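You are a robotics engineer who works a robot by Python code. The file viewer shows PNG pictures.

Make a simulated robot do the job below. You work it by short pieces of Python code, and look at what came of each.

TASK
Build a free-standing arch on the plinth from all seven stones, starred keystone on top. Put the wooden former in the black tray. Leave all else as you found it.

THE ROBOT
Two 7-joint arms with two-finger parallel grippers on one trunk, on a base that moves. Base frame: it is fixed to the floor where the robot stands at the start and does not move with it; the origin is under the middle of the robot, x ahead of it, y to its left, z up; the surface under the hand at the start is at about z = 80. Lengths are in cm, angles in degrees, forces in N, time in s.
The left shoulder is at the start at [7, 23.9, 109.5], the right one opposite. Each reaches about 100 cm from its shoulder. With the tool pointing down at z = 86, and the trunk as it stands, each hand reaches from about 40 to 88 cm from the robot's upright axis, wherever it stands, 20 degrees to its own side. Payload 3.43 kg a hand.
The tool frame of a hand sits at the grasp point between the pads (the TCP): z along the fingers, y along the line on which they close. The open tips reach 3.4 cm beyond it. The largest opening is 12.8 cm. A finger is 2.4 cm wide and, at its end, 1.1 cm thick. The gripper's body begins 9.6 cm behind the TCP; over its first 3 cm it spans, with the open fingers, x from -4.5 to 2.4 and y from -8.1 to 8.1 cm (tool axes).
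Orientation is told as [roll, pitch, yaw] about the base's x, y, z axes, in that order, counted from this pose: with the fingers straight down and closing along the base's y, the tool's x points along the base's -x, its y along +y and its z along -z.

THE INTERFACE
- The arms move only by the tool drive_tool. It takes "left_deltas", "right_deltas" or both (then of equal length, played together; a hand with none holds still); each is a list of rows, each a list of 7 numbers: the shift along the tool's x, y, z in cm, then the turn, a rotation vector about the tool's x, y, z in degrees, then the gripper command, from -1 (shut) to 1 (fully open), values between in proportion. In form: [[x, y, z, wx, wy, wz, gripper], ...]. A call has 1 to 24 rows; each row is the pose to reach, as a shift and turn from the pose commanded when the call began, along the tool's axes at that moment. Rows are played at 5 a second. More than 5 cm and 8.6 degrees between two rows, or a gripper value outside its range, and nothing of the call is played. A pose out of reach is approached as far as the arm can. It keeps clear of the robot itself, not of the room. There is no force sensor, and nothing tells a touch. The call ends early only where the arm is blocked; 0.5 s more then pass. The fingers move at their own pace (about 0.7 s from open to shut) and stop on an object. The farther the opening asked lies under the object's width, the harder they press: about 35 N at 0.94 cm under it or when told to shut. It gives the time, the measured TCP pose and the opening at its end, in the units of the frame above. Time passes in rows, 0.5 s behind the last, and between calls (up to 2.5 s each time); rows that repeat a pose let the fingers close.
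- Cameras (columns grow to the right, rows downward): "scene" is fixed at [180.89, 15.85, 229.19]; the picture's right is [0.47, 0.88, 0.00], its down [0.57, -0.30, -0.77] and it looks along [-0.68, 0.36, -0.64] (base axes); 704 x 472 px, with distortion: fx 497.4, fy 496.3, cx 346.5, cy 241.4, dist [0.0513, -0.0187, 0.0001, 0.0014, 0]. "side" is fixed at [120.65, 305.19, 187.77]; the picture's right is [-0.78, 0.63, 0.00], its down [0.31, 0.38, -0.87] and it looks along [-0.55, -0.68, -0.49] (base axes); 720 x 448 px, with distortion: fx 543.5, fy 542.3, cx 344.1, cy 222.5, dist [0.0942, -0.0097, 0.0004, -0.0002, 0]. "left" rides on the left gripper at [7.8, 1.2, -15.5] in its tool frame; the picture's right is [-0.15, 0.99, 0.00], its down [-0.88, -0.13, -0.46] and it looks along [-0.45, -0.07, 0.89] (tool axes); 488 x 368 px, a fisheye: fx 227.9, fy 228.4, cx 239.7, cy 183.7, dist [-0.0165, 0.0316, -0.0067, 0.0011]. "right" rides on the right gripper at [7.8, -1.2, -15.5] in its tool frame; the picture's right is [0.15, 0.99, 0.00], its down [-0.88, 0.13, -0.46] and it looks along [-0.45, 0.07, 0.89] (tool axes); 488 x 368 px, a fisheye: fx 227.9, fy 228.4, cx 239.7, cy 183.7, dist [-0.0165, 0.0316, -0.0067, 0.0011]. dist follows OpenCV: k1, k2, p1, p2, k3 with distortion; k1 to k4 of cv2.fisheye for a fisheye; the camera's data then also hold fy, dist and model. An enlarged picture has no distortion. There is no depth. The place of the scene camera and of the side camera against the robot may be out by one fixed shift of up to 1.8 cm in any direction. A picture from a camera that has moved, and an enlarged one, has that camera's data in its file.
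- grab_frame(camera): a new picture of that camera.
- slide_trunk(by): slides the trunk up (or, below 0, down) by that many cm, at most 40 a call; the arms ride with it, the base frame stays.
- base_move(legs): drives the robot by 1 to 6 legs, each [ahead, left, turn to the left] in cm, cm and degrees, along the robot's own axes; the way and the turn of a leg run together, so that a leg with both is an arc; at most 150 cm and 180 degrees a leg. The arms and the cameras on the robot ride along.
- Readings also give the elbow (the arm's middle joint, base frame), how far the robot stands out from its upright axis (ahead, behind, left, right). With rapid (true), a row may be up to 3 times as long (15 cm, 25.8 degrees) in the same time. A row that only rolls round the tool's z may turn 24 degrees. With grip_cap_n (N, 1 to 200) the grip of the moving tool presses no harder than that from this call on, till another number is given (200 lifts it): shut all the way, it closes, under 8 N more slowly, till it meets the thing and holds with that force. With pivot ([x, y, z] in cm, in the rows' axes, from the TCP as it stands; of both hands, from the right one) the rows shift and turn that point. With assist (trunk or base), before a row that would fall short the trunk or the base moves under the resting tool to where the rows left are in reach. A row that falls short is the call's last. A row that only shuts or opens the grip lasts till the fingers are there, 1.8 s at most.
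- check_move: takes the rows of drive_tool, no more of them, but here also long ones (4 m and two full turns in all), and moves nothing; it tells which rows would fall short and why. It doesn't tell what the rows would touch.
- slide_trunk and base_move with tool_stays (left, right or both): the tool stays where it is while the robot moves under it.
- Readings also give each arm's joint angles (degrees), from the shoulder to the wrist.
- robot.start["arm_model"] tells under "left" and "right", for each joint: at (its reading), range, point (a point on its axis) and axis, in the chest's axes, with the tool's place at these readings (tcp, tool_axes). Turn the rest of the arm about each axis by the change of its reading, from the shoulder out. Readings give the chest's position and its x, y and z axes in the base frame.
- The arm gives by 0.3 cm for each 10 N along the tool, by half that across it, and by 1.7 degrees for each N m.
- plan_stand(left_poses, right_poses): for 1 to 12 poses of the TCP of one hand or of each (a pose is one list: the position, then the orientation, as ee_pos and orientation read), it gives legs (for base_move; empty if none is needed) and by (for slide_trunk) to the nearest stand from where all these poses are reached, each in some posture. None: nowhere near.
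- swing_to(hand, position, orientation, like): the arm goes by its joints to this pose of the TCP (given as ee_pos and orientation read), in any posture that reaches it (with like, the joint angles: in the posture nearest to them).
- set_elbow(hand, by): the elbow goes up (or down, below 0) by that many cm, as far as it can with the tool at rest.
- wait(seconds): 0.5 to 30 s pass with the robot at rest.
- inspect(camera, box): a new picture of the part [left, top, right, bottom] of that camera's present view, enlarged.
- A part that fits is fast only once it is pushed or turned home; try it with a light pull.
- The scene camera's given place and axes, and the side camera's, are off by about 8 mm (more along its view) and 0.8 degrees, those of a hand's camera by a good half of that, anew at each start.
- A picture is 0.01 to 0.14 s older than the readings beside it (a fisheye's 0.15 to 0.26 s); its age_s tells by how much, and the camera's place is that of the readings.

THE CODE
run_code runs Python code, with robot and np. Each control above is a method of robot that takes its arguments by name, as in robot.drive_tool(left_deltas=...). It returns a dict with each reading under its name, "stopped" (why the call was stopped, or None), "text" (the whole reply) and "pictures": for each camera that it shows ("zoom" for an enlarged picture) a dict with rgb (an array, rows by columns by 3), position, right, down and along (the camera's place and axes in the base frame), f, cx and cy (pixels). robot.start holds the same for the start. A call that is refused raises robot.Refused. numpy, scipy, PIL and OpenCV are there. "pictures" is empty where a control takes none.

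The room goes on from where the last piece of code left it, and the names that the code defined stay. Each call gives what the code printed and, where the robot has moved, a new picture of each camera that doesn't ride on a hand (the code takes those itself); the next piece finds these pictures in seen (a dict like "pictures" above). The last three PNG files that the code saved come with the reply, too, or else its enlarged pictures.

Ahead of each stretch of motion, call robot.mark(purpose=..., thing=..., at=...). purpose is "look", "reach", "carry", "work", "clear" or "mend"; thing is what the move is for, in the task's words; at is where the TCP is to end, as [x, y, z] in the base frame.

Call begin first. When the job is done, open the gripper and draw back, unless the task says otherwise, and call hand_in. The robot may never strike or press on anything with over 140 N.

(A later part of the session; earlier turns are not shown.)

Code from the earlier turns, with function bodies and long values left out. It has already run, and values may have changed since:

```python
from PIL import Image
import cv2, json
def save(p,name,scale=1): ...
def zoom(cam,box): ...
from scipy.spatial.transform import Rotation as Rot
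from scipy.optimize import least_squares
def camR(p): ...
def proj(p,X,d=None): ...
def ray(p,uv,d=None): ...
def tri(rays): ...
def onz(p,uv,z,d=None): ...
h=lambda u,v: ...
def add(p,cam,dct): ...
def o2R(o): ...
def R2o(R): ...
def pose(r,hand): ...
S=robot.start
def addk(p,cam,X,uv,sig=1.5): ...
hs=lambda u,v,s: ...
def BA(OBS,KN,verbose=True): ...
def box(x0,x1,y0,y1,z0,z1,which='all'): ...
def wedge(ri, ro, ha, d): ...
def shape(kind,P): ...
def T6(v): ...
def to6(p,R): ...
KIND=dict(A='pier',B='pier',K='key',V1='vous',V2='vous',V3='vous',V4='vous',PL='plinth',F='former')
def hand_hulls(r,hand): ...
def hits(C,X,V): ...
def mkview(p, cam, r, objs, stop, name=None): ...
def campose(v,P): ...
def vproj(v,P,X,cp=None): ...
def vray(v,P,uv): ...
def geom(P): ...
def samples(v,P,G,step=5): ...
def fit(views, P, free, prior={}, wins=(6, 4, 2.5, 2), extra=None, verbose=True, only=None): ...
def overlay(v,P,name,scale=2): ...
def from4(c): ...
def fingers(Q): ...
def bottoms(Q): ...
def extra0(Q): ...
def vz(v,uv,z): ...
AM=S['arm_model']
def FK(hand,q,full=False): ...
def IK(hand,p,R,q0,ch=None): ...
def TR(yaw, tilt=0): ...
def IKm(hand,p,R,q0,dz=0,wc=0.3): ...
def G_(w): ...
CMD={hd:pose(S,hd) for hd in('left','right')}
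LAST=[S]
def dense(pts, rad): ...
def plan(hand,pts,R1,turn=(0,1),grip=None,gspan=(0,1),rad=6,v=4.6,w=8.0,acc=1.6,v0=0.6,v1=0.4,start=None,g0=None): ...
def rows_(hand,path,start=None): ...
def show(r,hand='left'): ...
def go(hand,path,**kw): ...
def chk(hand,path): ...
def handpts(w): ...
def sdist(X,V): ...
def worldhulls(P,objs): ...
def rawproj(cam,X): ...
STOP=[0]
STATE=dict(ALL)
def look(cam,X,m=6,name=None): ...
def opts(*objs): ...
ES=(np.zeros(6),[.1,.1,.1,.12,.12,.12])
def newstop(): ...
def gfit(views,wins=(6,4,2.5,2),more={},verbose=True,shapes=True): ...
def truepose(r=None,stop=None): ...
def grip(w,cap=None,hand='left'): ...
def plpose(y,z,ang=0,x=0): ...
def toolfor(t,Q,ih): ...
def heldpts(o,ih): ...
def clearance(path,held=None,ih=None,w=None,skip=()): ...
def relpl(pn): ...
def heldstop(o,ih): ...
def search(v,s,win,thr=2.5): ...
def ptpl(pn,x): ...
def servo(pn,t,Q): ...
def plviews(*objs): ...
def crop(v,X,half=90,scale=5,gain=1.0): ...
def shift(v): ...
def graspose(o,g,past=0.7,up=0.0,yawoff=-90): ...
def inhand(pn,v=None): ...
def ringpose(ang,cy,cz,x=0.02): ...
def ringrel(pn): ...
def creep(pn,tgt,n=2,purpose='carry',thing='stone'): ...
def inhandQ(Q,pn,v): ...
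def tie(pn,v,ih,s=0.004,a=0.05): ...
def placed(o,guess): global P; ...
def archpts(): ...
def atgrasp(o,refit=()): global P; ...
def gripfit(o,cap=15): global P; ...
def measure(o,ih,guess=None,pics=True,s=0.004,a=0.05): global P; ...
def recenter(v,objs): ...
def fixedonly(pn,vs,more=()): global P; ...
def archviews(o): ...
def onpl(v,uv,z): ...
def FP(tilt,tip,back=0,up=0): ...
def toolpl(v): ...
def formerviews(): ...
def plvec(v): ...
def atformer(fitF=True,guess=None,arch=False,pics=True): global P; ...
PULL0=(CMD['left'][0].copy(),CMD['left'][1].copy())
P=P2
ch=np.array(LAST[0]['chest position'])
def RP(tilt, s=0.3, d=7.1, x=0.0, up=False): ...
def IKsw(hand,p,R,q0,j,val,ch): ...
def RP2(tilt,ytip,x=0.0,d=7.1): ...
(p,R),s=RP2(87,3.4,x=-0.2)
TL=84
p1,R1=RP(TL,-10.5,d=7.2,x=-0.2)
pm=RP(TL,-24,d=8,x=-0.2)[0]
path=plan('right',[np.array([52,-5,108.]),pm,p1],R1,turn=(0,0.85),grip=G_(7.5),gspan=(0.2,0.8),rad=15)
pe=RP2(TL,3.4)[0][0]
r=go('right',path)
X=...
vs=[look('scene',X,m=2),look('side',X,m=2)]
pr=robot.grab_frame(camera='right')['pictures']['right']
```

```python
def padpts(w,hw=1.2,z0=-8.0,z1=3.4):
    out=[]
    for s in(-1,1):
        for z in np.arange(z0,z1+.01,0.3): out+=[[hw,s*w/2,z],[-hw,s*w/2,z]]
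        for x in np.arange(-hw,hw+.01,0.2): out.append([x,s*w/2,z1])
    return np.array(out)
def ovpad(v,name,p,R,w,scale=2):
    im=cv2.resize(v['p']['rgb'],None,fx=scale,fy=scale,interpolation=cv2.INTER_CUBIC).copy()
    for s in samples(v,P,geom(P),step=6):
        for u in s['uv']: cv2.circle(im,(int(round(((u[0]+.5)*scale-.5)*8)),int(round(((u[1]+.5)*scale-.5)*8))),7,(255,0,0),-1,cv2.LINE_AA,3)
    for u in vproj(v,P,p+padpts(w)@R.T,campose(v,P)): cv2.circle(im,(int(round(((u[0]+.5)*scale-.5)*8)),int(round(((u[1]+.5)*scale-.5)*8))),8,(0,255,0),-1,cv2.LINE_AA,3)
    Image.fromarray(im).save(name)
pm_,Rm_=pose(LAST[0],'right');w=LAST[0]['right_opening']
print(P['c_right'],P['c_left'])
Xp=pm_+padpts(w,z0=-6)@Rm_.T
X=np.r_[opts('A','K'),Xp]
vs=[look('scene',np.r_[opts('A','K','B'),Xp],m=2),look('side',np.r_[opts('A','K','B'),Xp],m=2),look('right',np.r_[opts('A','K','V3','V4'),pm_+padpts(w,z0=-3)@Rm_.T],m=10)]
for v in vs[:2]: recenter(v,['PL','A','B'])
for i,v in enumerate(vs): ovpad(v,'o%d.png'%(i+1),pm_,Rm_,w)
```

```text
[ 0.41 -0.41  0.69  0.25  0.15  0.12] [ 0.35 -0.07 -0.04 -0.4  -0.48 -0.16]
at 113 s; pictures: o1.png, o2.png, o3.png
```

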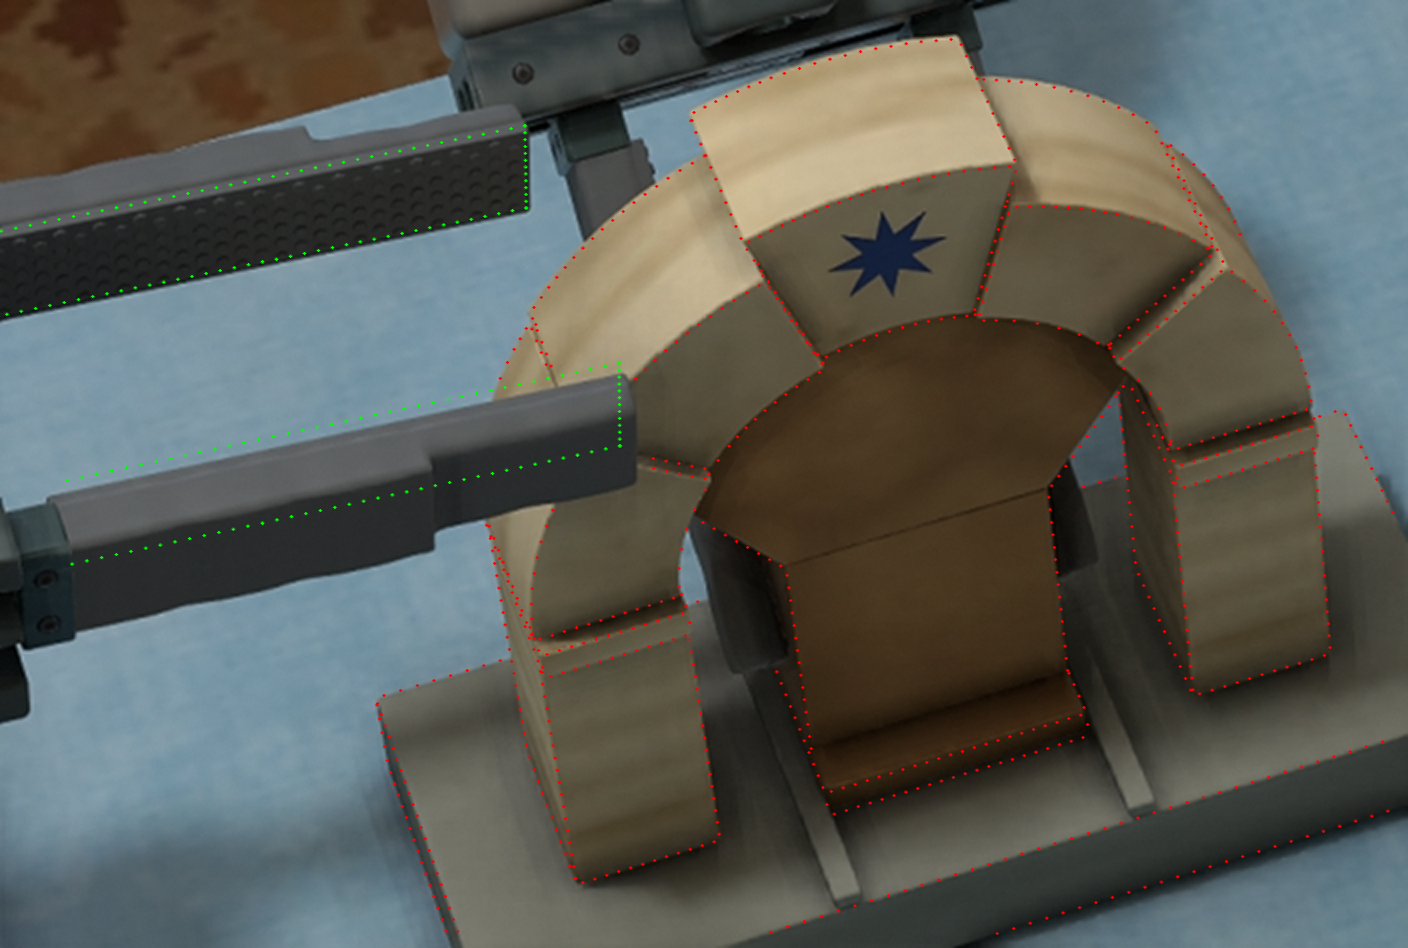

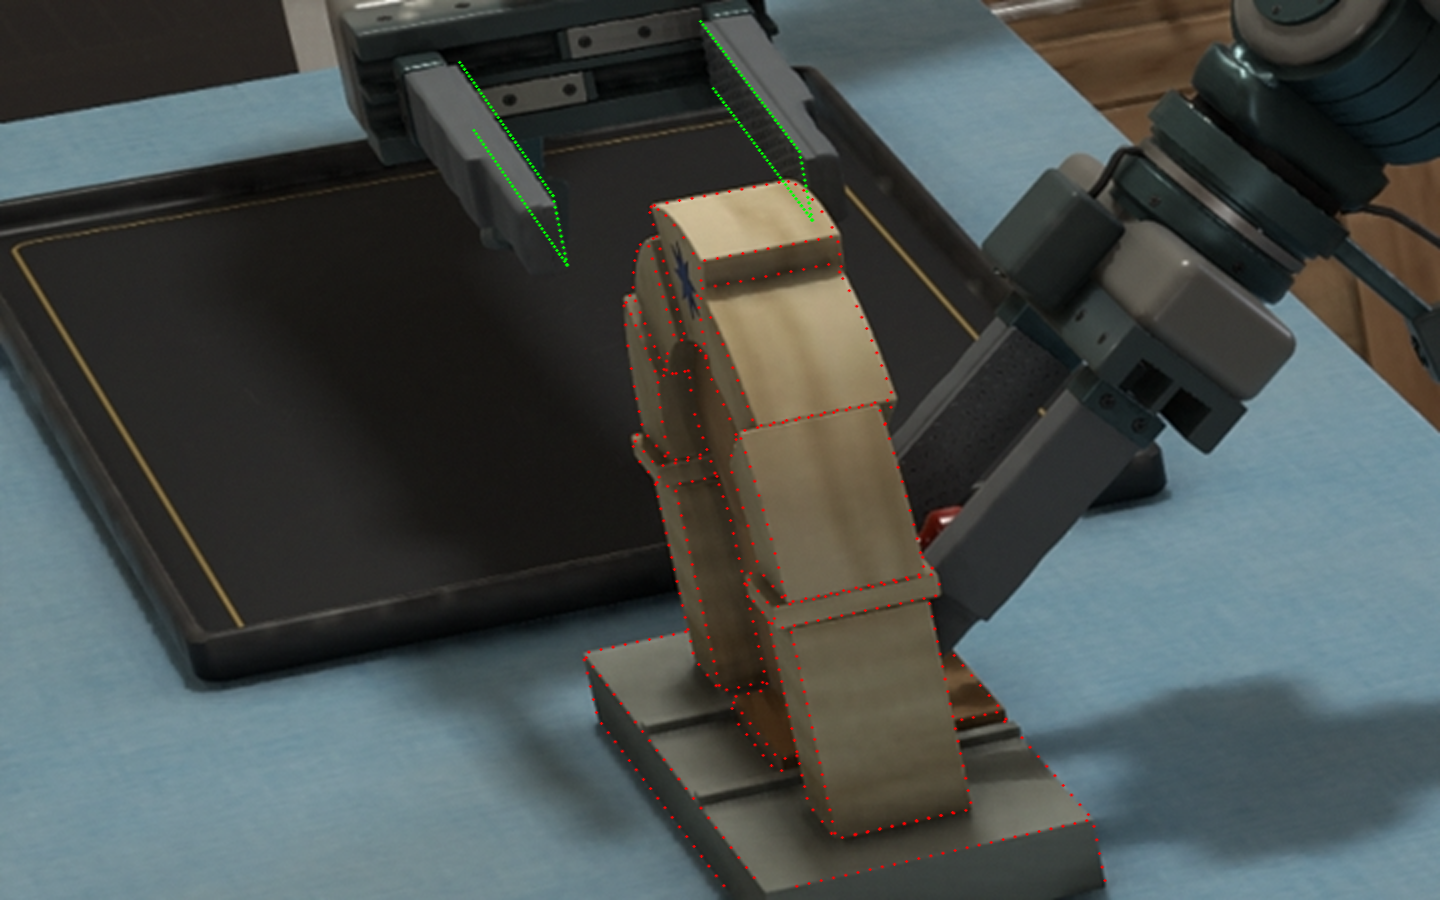

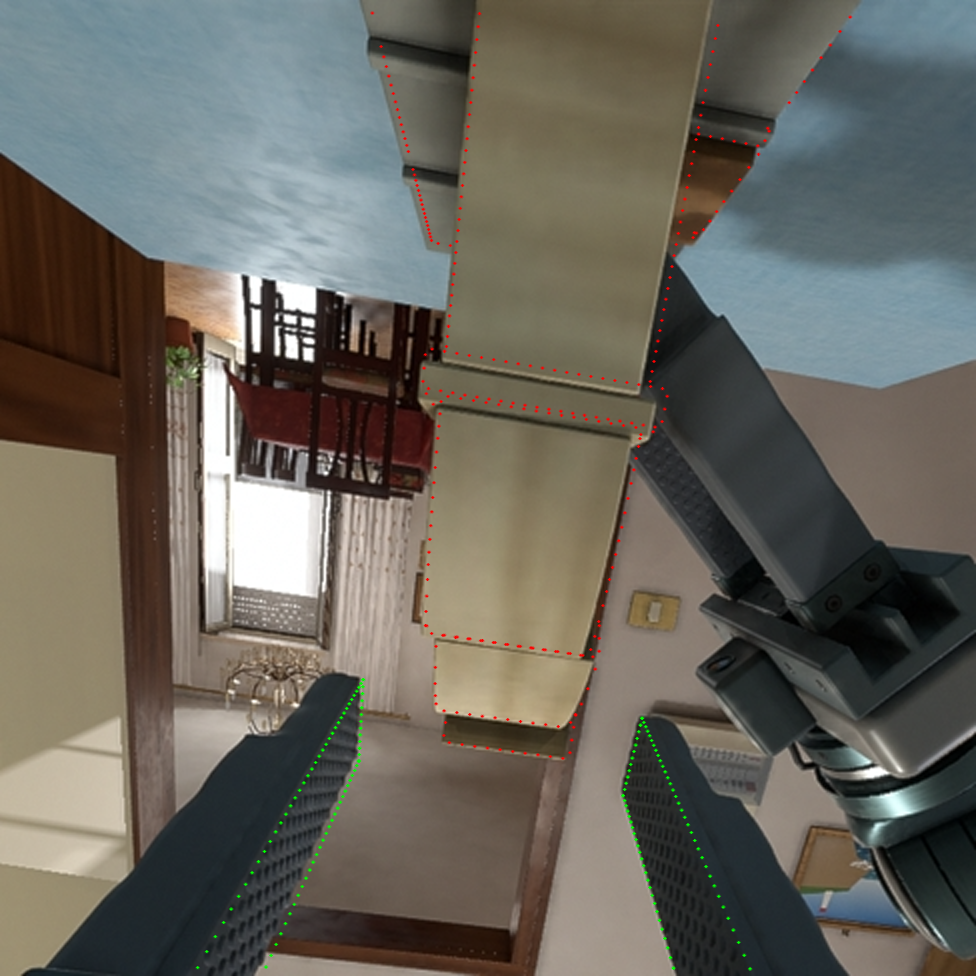

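```python
def rightpose(v,verbose=True):
    global P
    k='e_right_%s'%v['stop'];P[k]=np.zeros(6)
    P=fit([v],P,{k:range(6)},{k:(np.zeros(6),[.2,.2,.2,.2,.2,.2])},wins=(12,8,4,2.5,2),verbose=verbose,only=['PL','A','V3'])
    p,R=pose(v['r'],'right');e=P[k];p=p+e[:3];R=Rot.from_rotvec(np.radians(e[3:])).as_matrix()@R
    return p,R
def inpl(p,R):
    t,Q=T6(P['PL']);return Q.T@(p-t),Q.T@R
pa,Ra=rightpose(vs[2]);a,A=inpl(pa,Ra);print('true',a,'y axis deg',np.degrees(A[:,1])[1:]);a,A=inpl(*CMD['right']);print('cmd',a,np.degrees(A[:,1])[1:])
(p2,R2),s=RP2(TL,3.4,x=-0.2,d=7.2)
path=plan('right',[p2],R2,v=2.0,acc=0.8,v0=0.5,v1=0.3,grip=G_(6.9),gspan=(0.3,1))
chk('right',path);clearance(path)
```

```text
right44  A:134/0.28 V3:76/0.71 PL:50/0.30
e_right_44 [-0.12 -0.28 -0.17 -0.19  0.02  0.31] +- [0.02 0.05 0.01 0.12 0.09 0.1 ]
true [ -0.27 -10.11  16.12] y axis deg [-0.36 -0.1 ]
cmd [-0.2  -9.69 16.31] [0. 0.]
8 rows: every row is in reach
8 rows V3:1.5/z89.7 K:1.3/z89.6 K:1.2/z89.4 K:1.1/z89.2 K:1.0/z89.0 K:1.0/z88.9 K:0.9/z88.8 K:0.9/z88.8
at 113 s; pictures: scene, side
```

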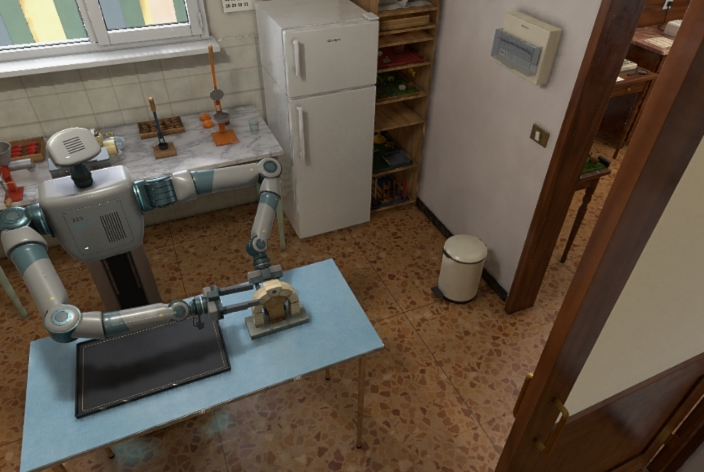

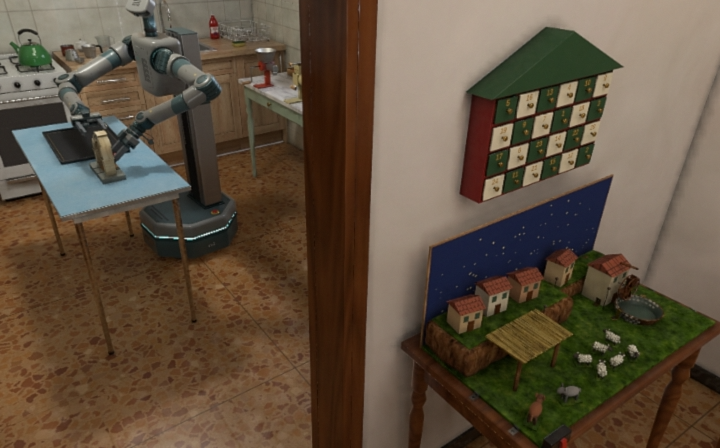

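```python
(p2,R2),s=RP2(TL,3.6,x=-0.1,d=7.35)
path=plan('right',[p2],R2,v=1.8,acc=0.8,v0=0.5,v1=0.3)
chk('right',path)
r=go('right',path);print(r['text'])
def crownviews(files=True):
    k=newstop();pm_,Rm_=pose(LAST[0],'right');w=LAST[0]['right_opening'];Xp=pm_+padpts(w,z0=-6)@Rm_.T
    vs=[look('scene',np.r_[opts('A','K','B'),Xp],m=2),look('side',np.r_[opts('A','K','B'),Xp],m=2),look('right',np.r_[ptsA(),pm_+padpts(w,z0=-4)@Rm_.T],m=10)]
    for v in vs[:2]: recenter(v,['PL','A','B'])
    if files:
        for i,v in enumerate(vs): ovpad(v,'o%d.png'%(i+1),pm_,Rm_,w)
    return vs
def ptsA(): return np.array([plpose(-8.8,z,0,x)[0] for z in(6,10) for x in(-2.6,2.6)])
vs=crownviews()
pa,Ra=rightpose(vs[2]);a,A=inpl(pa,Ra);print('true',a,'y axis deg',np.degrees(A[:,1])[1:]);a,A=inpl(*CMD['right']);print('cmd',a);a,A=inpl(*pose(LAST[0],'right'));print('read',a,np.degrees(A[:,1])[1:])
```

```text
8 rows: every row is in reach
t 115.5 stopped None right [55.26 50.1  97.63] [-1.2, -84.0, 87.3] open 7.53 q [73.8, -21.8, -101.5, 54.7, 36.1, 9.9, 43.1] chest [0.32, 0.41, 119.7]
   meas-cmd [-0.1   0.05  0.19] [-0.01 -0.13  0.15]
time: 115.5
left_ee_pos: [52.53, 49.9, 86.96]
left_orientation: [-0.3, -50.1, -4.1]
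left_opening: 5.97
left_joint angles: [115.5, 92.2, -146.6, 124.7, 17.1, -31.7, 71.3]
left_elbow: [8.41, 66.67, 117.24]
right_ee_pos: [55.26, 50.1, 97.63]
right_orientation: [-1.2, -84.0, 87.3]
right_opening: 7.53
right_joint angles: [73.8, -21.8, -101.5, 54.7, 36.1, 9.9, 43.1]
right_elbow: [43.91, -5.18, 108.65]
right joints allow a turn about the tool's z of: [150.0, -230.0]
trunk travel left (down, up): [-67.8, 26.2]
robot x, y, heading: [-0.14, 0.06, -0.2]
stands out: [61.1, 29.9, 74.6, 31.4]
chest position: [0.32, 0.41, 119.7]
chest axes: [[1.0, 0.0, -0.0031], [0.0, 1.0, -0.0029], [0.0031, 0.0029, 1.0]]
right45  A:167/0.66 V3:152/0.29
e_right_45 [-0.02 -0.23 -0.28 -0.26 -0.08  0.06] +- [0.02 0.02 0.02 0.15 0.07 0.19]
true [-0.21  0.03 15.33] y axis deg [-0.22 -0.23]
cmd [-0.1   0.22 15.42]
read [-0.21  0.26 15.6 ] [-0.15 -0.13]
at 116 s; pictures: scene, side, o1.png, o2.png, o3.png
```

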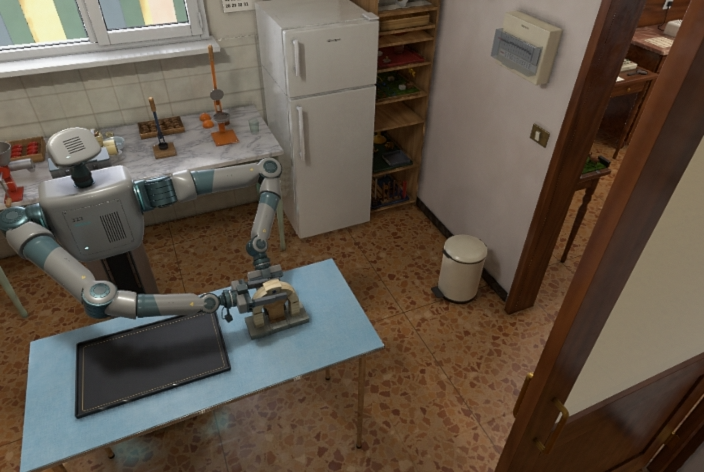

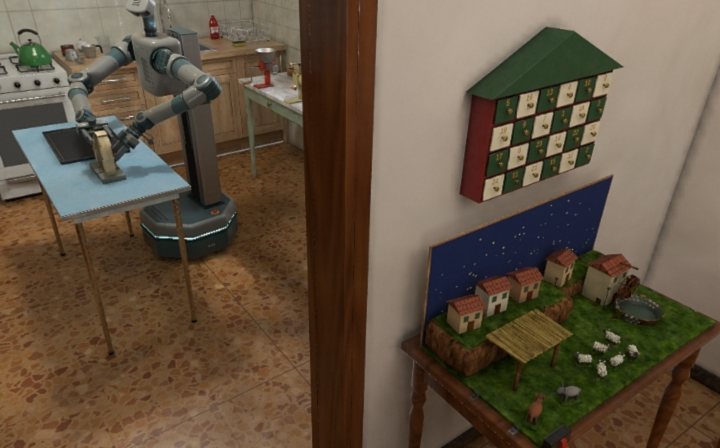

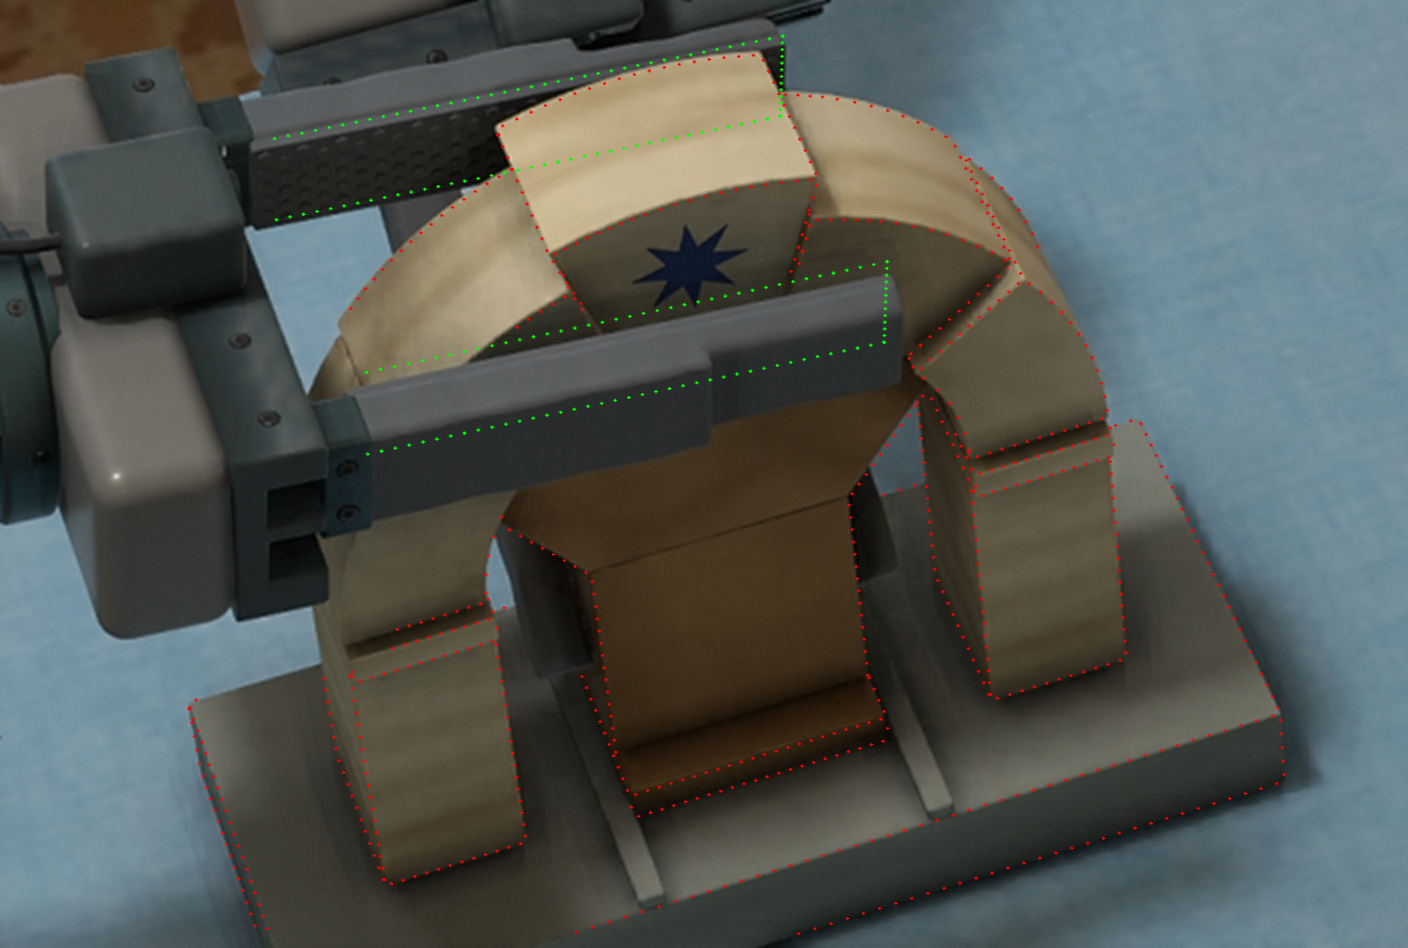

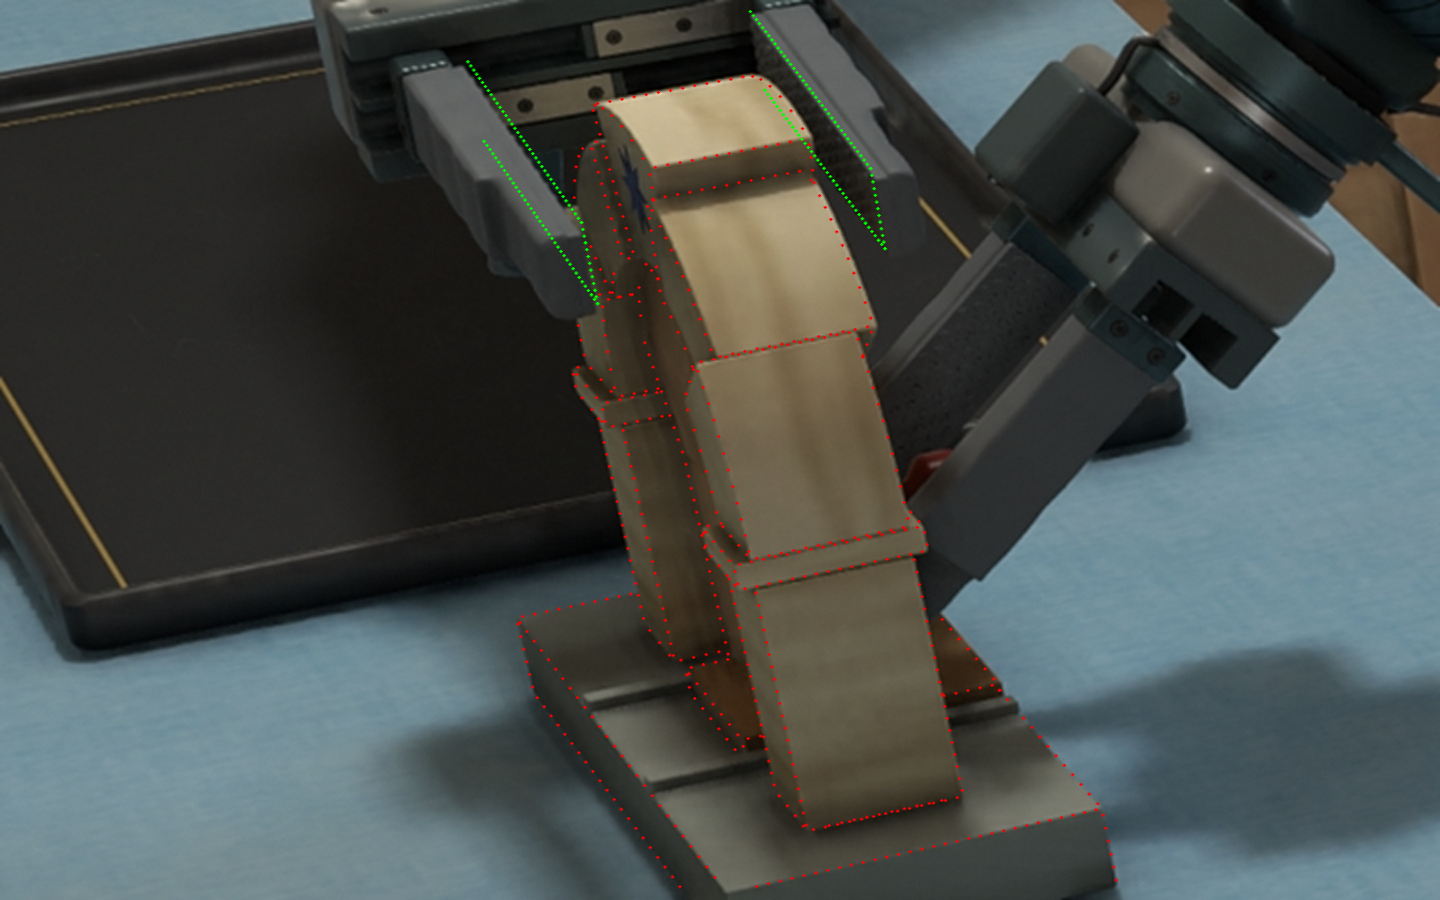

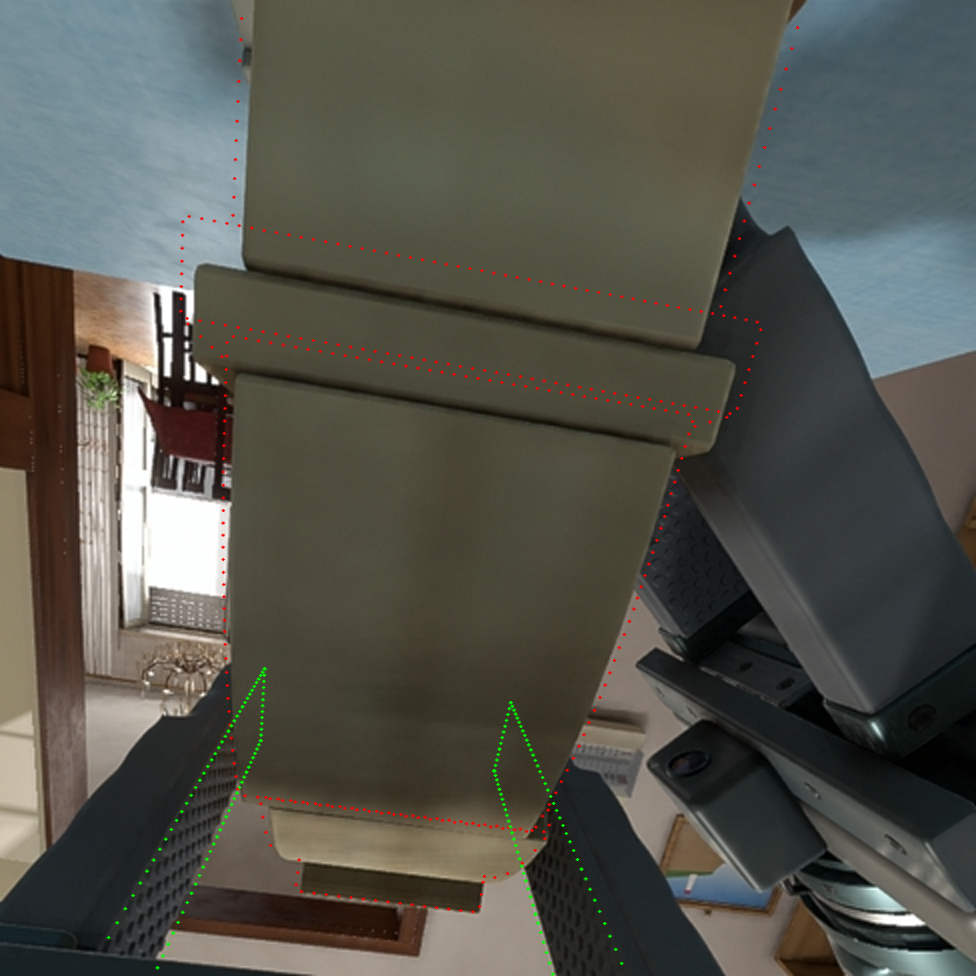

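```python
p,R=CMD['right']
ws=[6.8,6.2,5.8,5.45,5.1,4.78,4.45];xs=[0.15,0.28,0.33,0.33,0.33,0.33,0.33]
path=[(p+plvec([x,0,0]),R,G_(w)) for w,x in zip(ws,xs)]
r=go('right',path,grip_cap_n=8);print(r['text'])
def archfit(vs,guess={},wins=(12,8,5,3,2.5,2)):
    global P
    for q,dx in guess.items():
        pn='%s_%d'%(q,STOP[0]);t,Q=T6(P[STATE[q]]);P[pn]=to6(t+plvec([dx,0,0]),Q);STATE[q]=pn
    for v in vs: v['objs']=dict(STATE)
    qs=['A','V3','V4','K','V2','V1','B','F']
    Pk=P;P=fit(vs,P,{STATE[q]:range(6) for q in qs},{STATE[q]:(P[STATE[q]].copy(),[.4,.3,.3,1.5,1.5,1.5]) for q in qs},wins=wins,verbose=False)
    for q in qs: print('  ',q,ringrel(STATE[q]) if KIND[q] not in('pier',KIND['F']) else relpl(STATE[q]))
    for q in qs:
        if q not in guess: P[STATE[q]]=Pk[STATE[q]]
vs=crownviews(False)
archfit(vs[:2],{'K':0.58,'V2':0.44,'V4':0.27,'F':0})
pm_,Rm_=pose(LAST[0],'right');w=LAST[0]['right_opening']
for i,v in enumerate(vs): ovpad(v,'o%d.png'%(i+1),pm_,Rm_,w)
pa,Ra=rightpose(vs[2]);a,A=inpl(pa,Ra);print('true',a,'y axis deg',np.degrees(A[:,1])[1:])
```

```text
t 118.4 stopped None right [55.56 49.91 97.55] [0.3, -84.1, 85.9] open 4.58 q [74.1, -21.9, -102.2, 53.8, 36.3, 10.9, 43.8] chest [0.3, 0.41, 119.7]
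   meas-cmd [-0.13 -0.12  0.11] [0.1  0.02 0.24]
time: 118.4
left_ee_pos: [52.52, 49.9, 86.97]
left_orientation: [-0.3, -50.1, -4.1]
left_opening: 5.97
left_joint angles: [115.5, 92.1, -146.6, 124.7, 17.1, -31.7, 71.3]
left_elbow: [8.36, 66.8, 117.3]
right_ee_pos: [55.56, 49.91, 97.55]
right_orientation: [0.3, -84.1, 85.9]
right_opening: 4.58
right_joint angles: [74.1, -21.9, -102.2, 53.8, 36.3, 10.9, 43.8]
right_elbow: [43.71, -5.33, 108.59]
right joints allow a turn about the tool's z of: [140.0, -220.0]
trunk travel left (down, up): [-67.8, 26.2]
robot x, y, heading: [-0.14, 0.06, -0.2]
stands out: [61.4, 29.9, 74.6, 31.4]
chest position: [0.3, 0.41, 119.7]
chest axes: [[1.0, 0.0, -0.0029], [0.0, 1.0, -0.0029], [0.0029, 0.0029, 1.0]]
   A (array([ 0.01, -7.13,  8.01]), array([ 0.23, -0.05, -0.03]))
   V3 x 0.00 centre y -0.14 z 8.08 ang -72.01 pitch 0.70 yaw 0.51
   V4 x 0.04 centre y -0.13 z 8.12 ang -36.09 pitch -0.14 yaw 0.61
   K x -0.04 centre y -0.07 z 8.03 ang 0.22 pitch -0.00 yaw 0.29
   V2 x -0.07 centre y 0.03 z 8.07 ang 36.22 pitch 0.16 yaw 0.36
   V1 x 0.02 centre y 0.13 z 8.07 ang 71.80 pitch 0.23 yaw 0.45
   B (array([0.05, 7.11, 8.02]), array([ 0.06, -0.06,  0.04]))
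   F (array([-0.82, -0.03,  0.01]), array([ 0.12,  0.19, -0.21]))
right46  A:165/0.70 V3:149/0.30
e_right_46 [ 0.02 -0.15 -0.31 -0.25 -0.1   0.06] +- [0.02 0.02 0.02 0.14 0.07 0.19]
true [ 0.14 -0.06 15.21] y axis deg [-0.3  -0.08]
at 118 s; pictures: scene, side, o1.png, o2.png, o3.png
```

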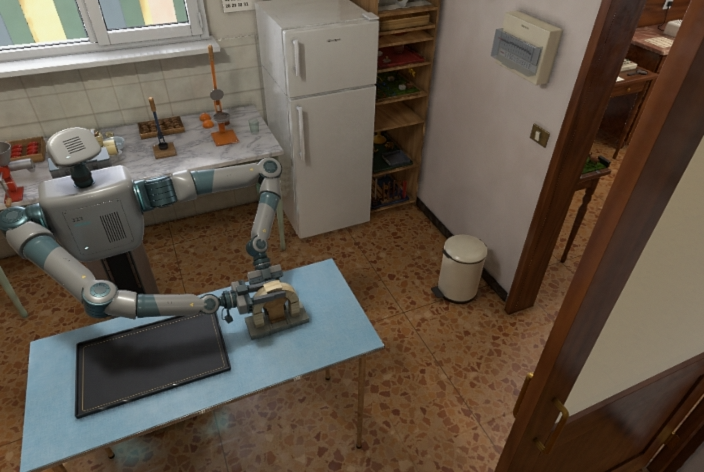

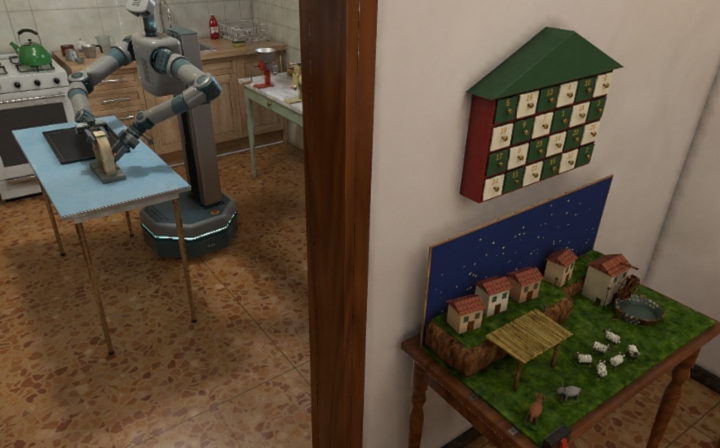

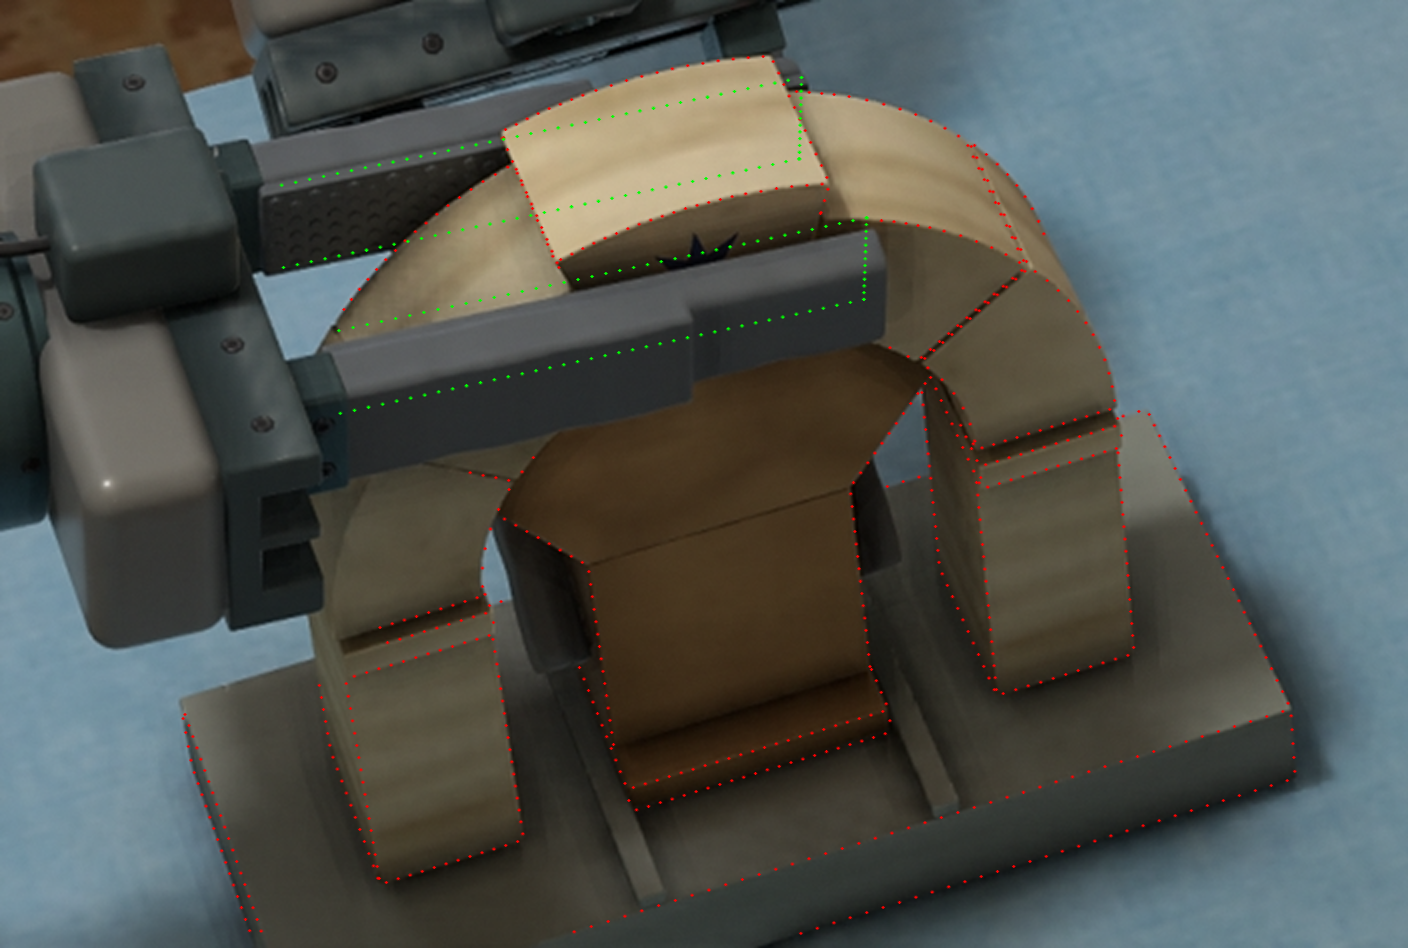

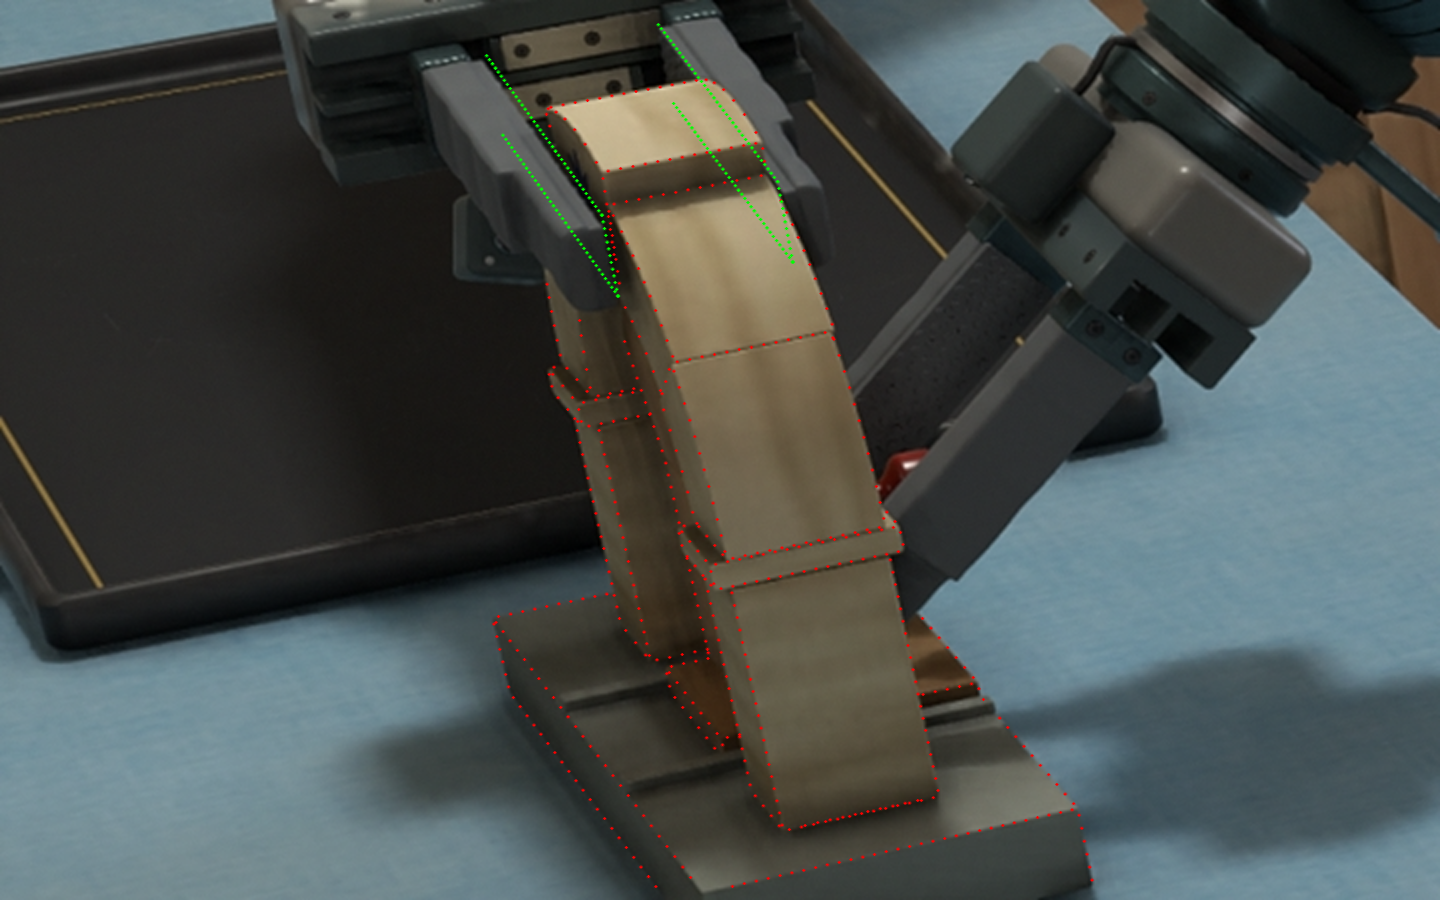

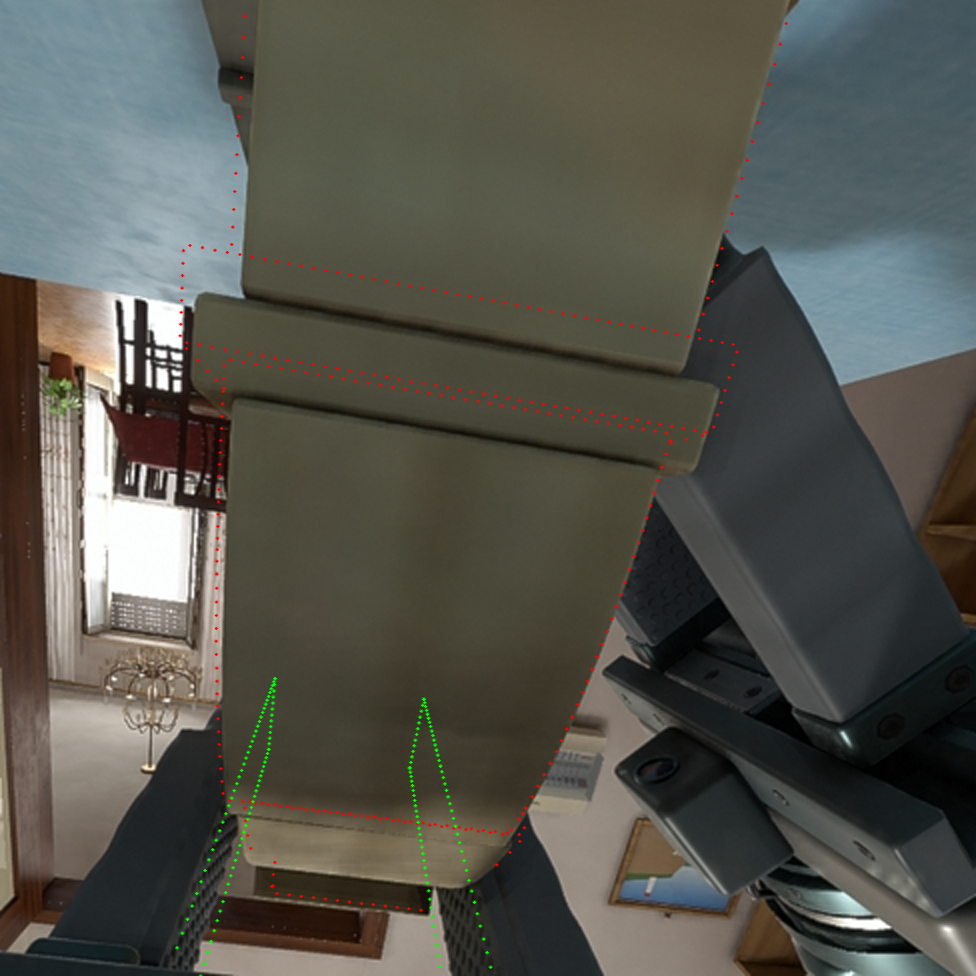

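```python
p0,RL=PULL0
robot.mark(purpose='work',thing='wooden former',at=[float(x) for x in p0+plvec([-7,0,0])])
path=[(p0+plvec([-d,0.02,-0.07]),RL,-1) for d in [1.15,1.4,1.7,2.0,2.3]]
r=go('left',path)
vs=crownviews(False)
archfit(vs[:2],{'K':0,'V2':0,'V4':0,'F':-1.25})
pm_,Rm_=pose(LAST[0],'right');w=LAST[0]['right_opening'];print(pm_,w)
for i,v in enumerate(vs[:2]): ovpad(v,'o%d.png'%(i+1),pm_,Rm_,w)
vl=look('left',opts('F','A','B'),m=10);overlay(vl,P,'o3.png')
```

```text
t 119.8 stopped None left [51.23 50.13 87.05] [-0.2, -50.2, -4.1] open 5.97 q [110.0, 94.4, -141.1, 126.0, 17.0, -31.6, 69.6] chest [0.45, 0.35, 119.93]
   meas-cmd [0.18 0.09 0.06] [ 0.09 -0.21 -0.21]
   A (array([ 0.01, -7.11,  8.01]), array([ 0.13, -0.08, -0.17]))
   V3 x 0.01 centre y -0.13 z 8.10 ang -71.93 pitch 0.00 yaw 0.24
   V4 x 0.12 centre y -0.08 z 8.10 ang -36.07 pitch 0.01 yaw 0.79
   K x 0.12 centre y -0.02 z 8.03 ang 0.12 pitch 2.15 yaw 0.13
   V2 x 0.05 centre y 0.07 z 8.10 ang 36.45 pitch 0.23 yaw 0.29
   V1 x 0.03 centre y 0.12 z 8.16 ang 72.45 pitch 0.33 yaw 0.82
   B (array([0.05, 7.11, 8.02]), array([ 0.03, -0.07,  0.05]))
   F (array([-2.04, -0.02,  0.04]), array([-0.18,  0.01,  0.07]))
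[55.54 49.88 97.59] 4.56
at 120 s; pictures: scene, side, o1.png, o2.png, o3.png
```

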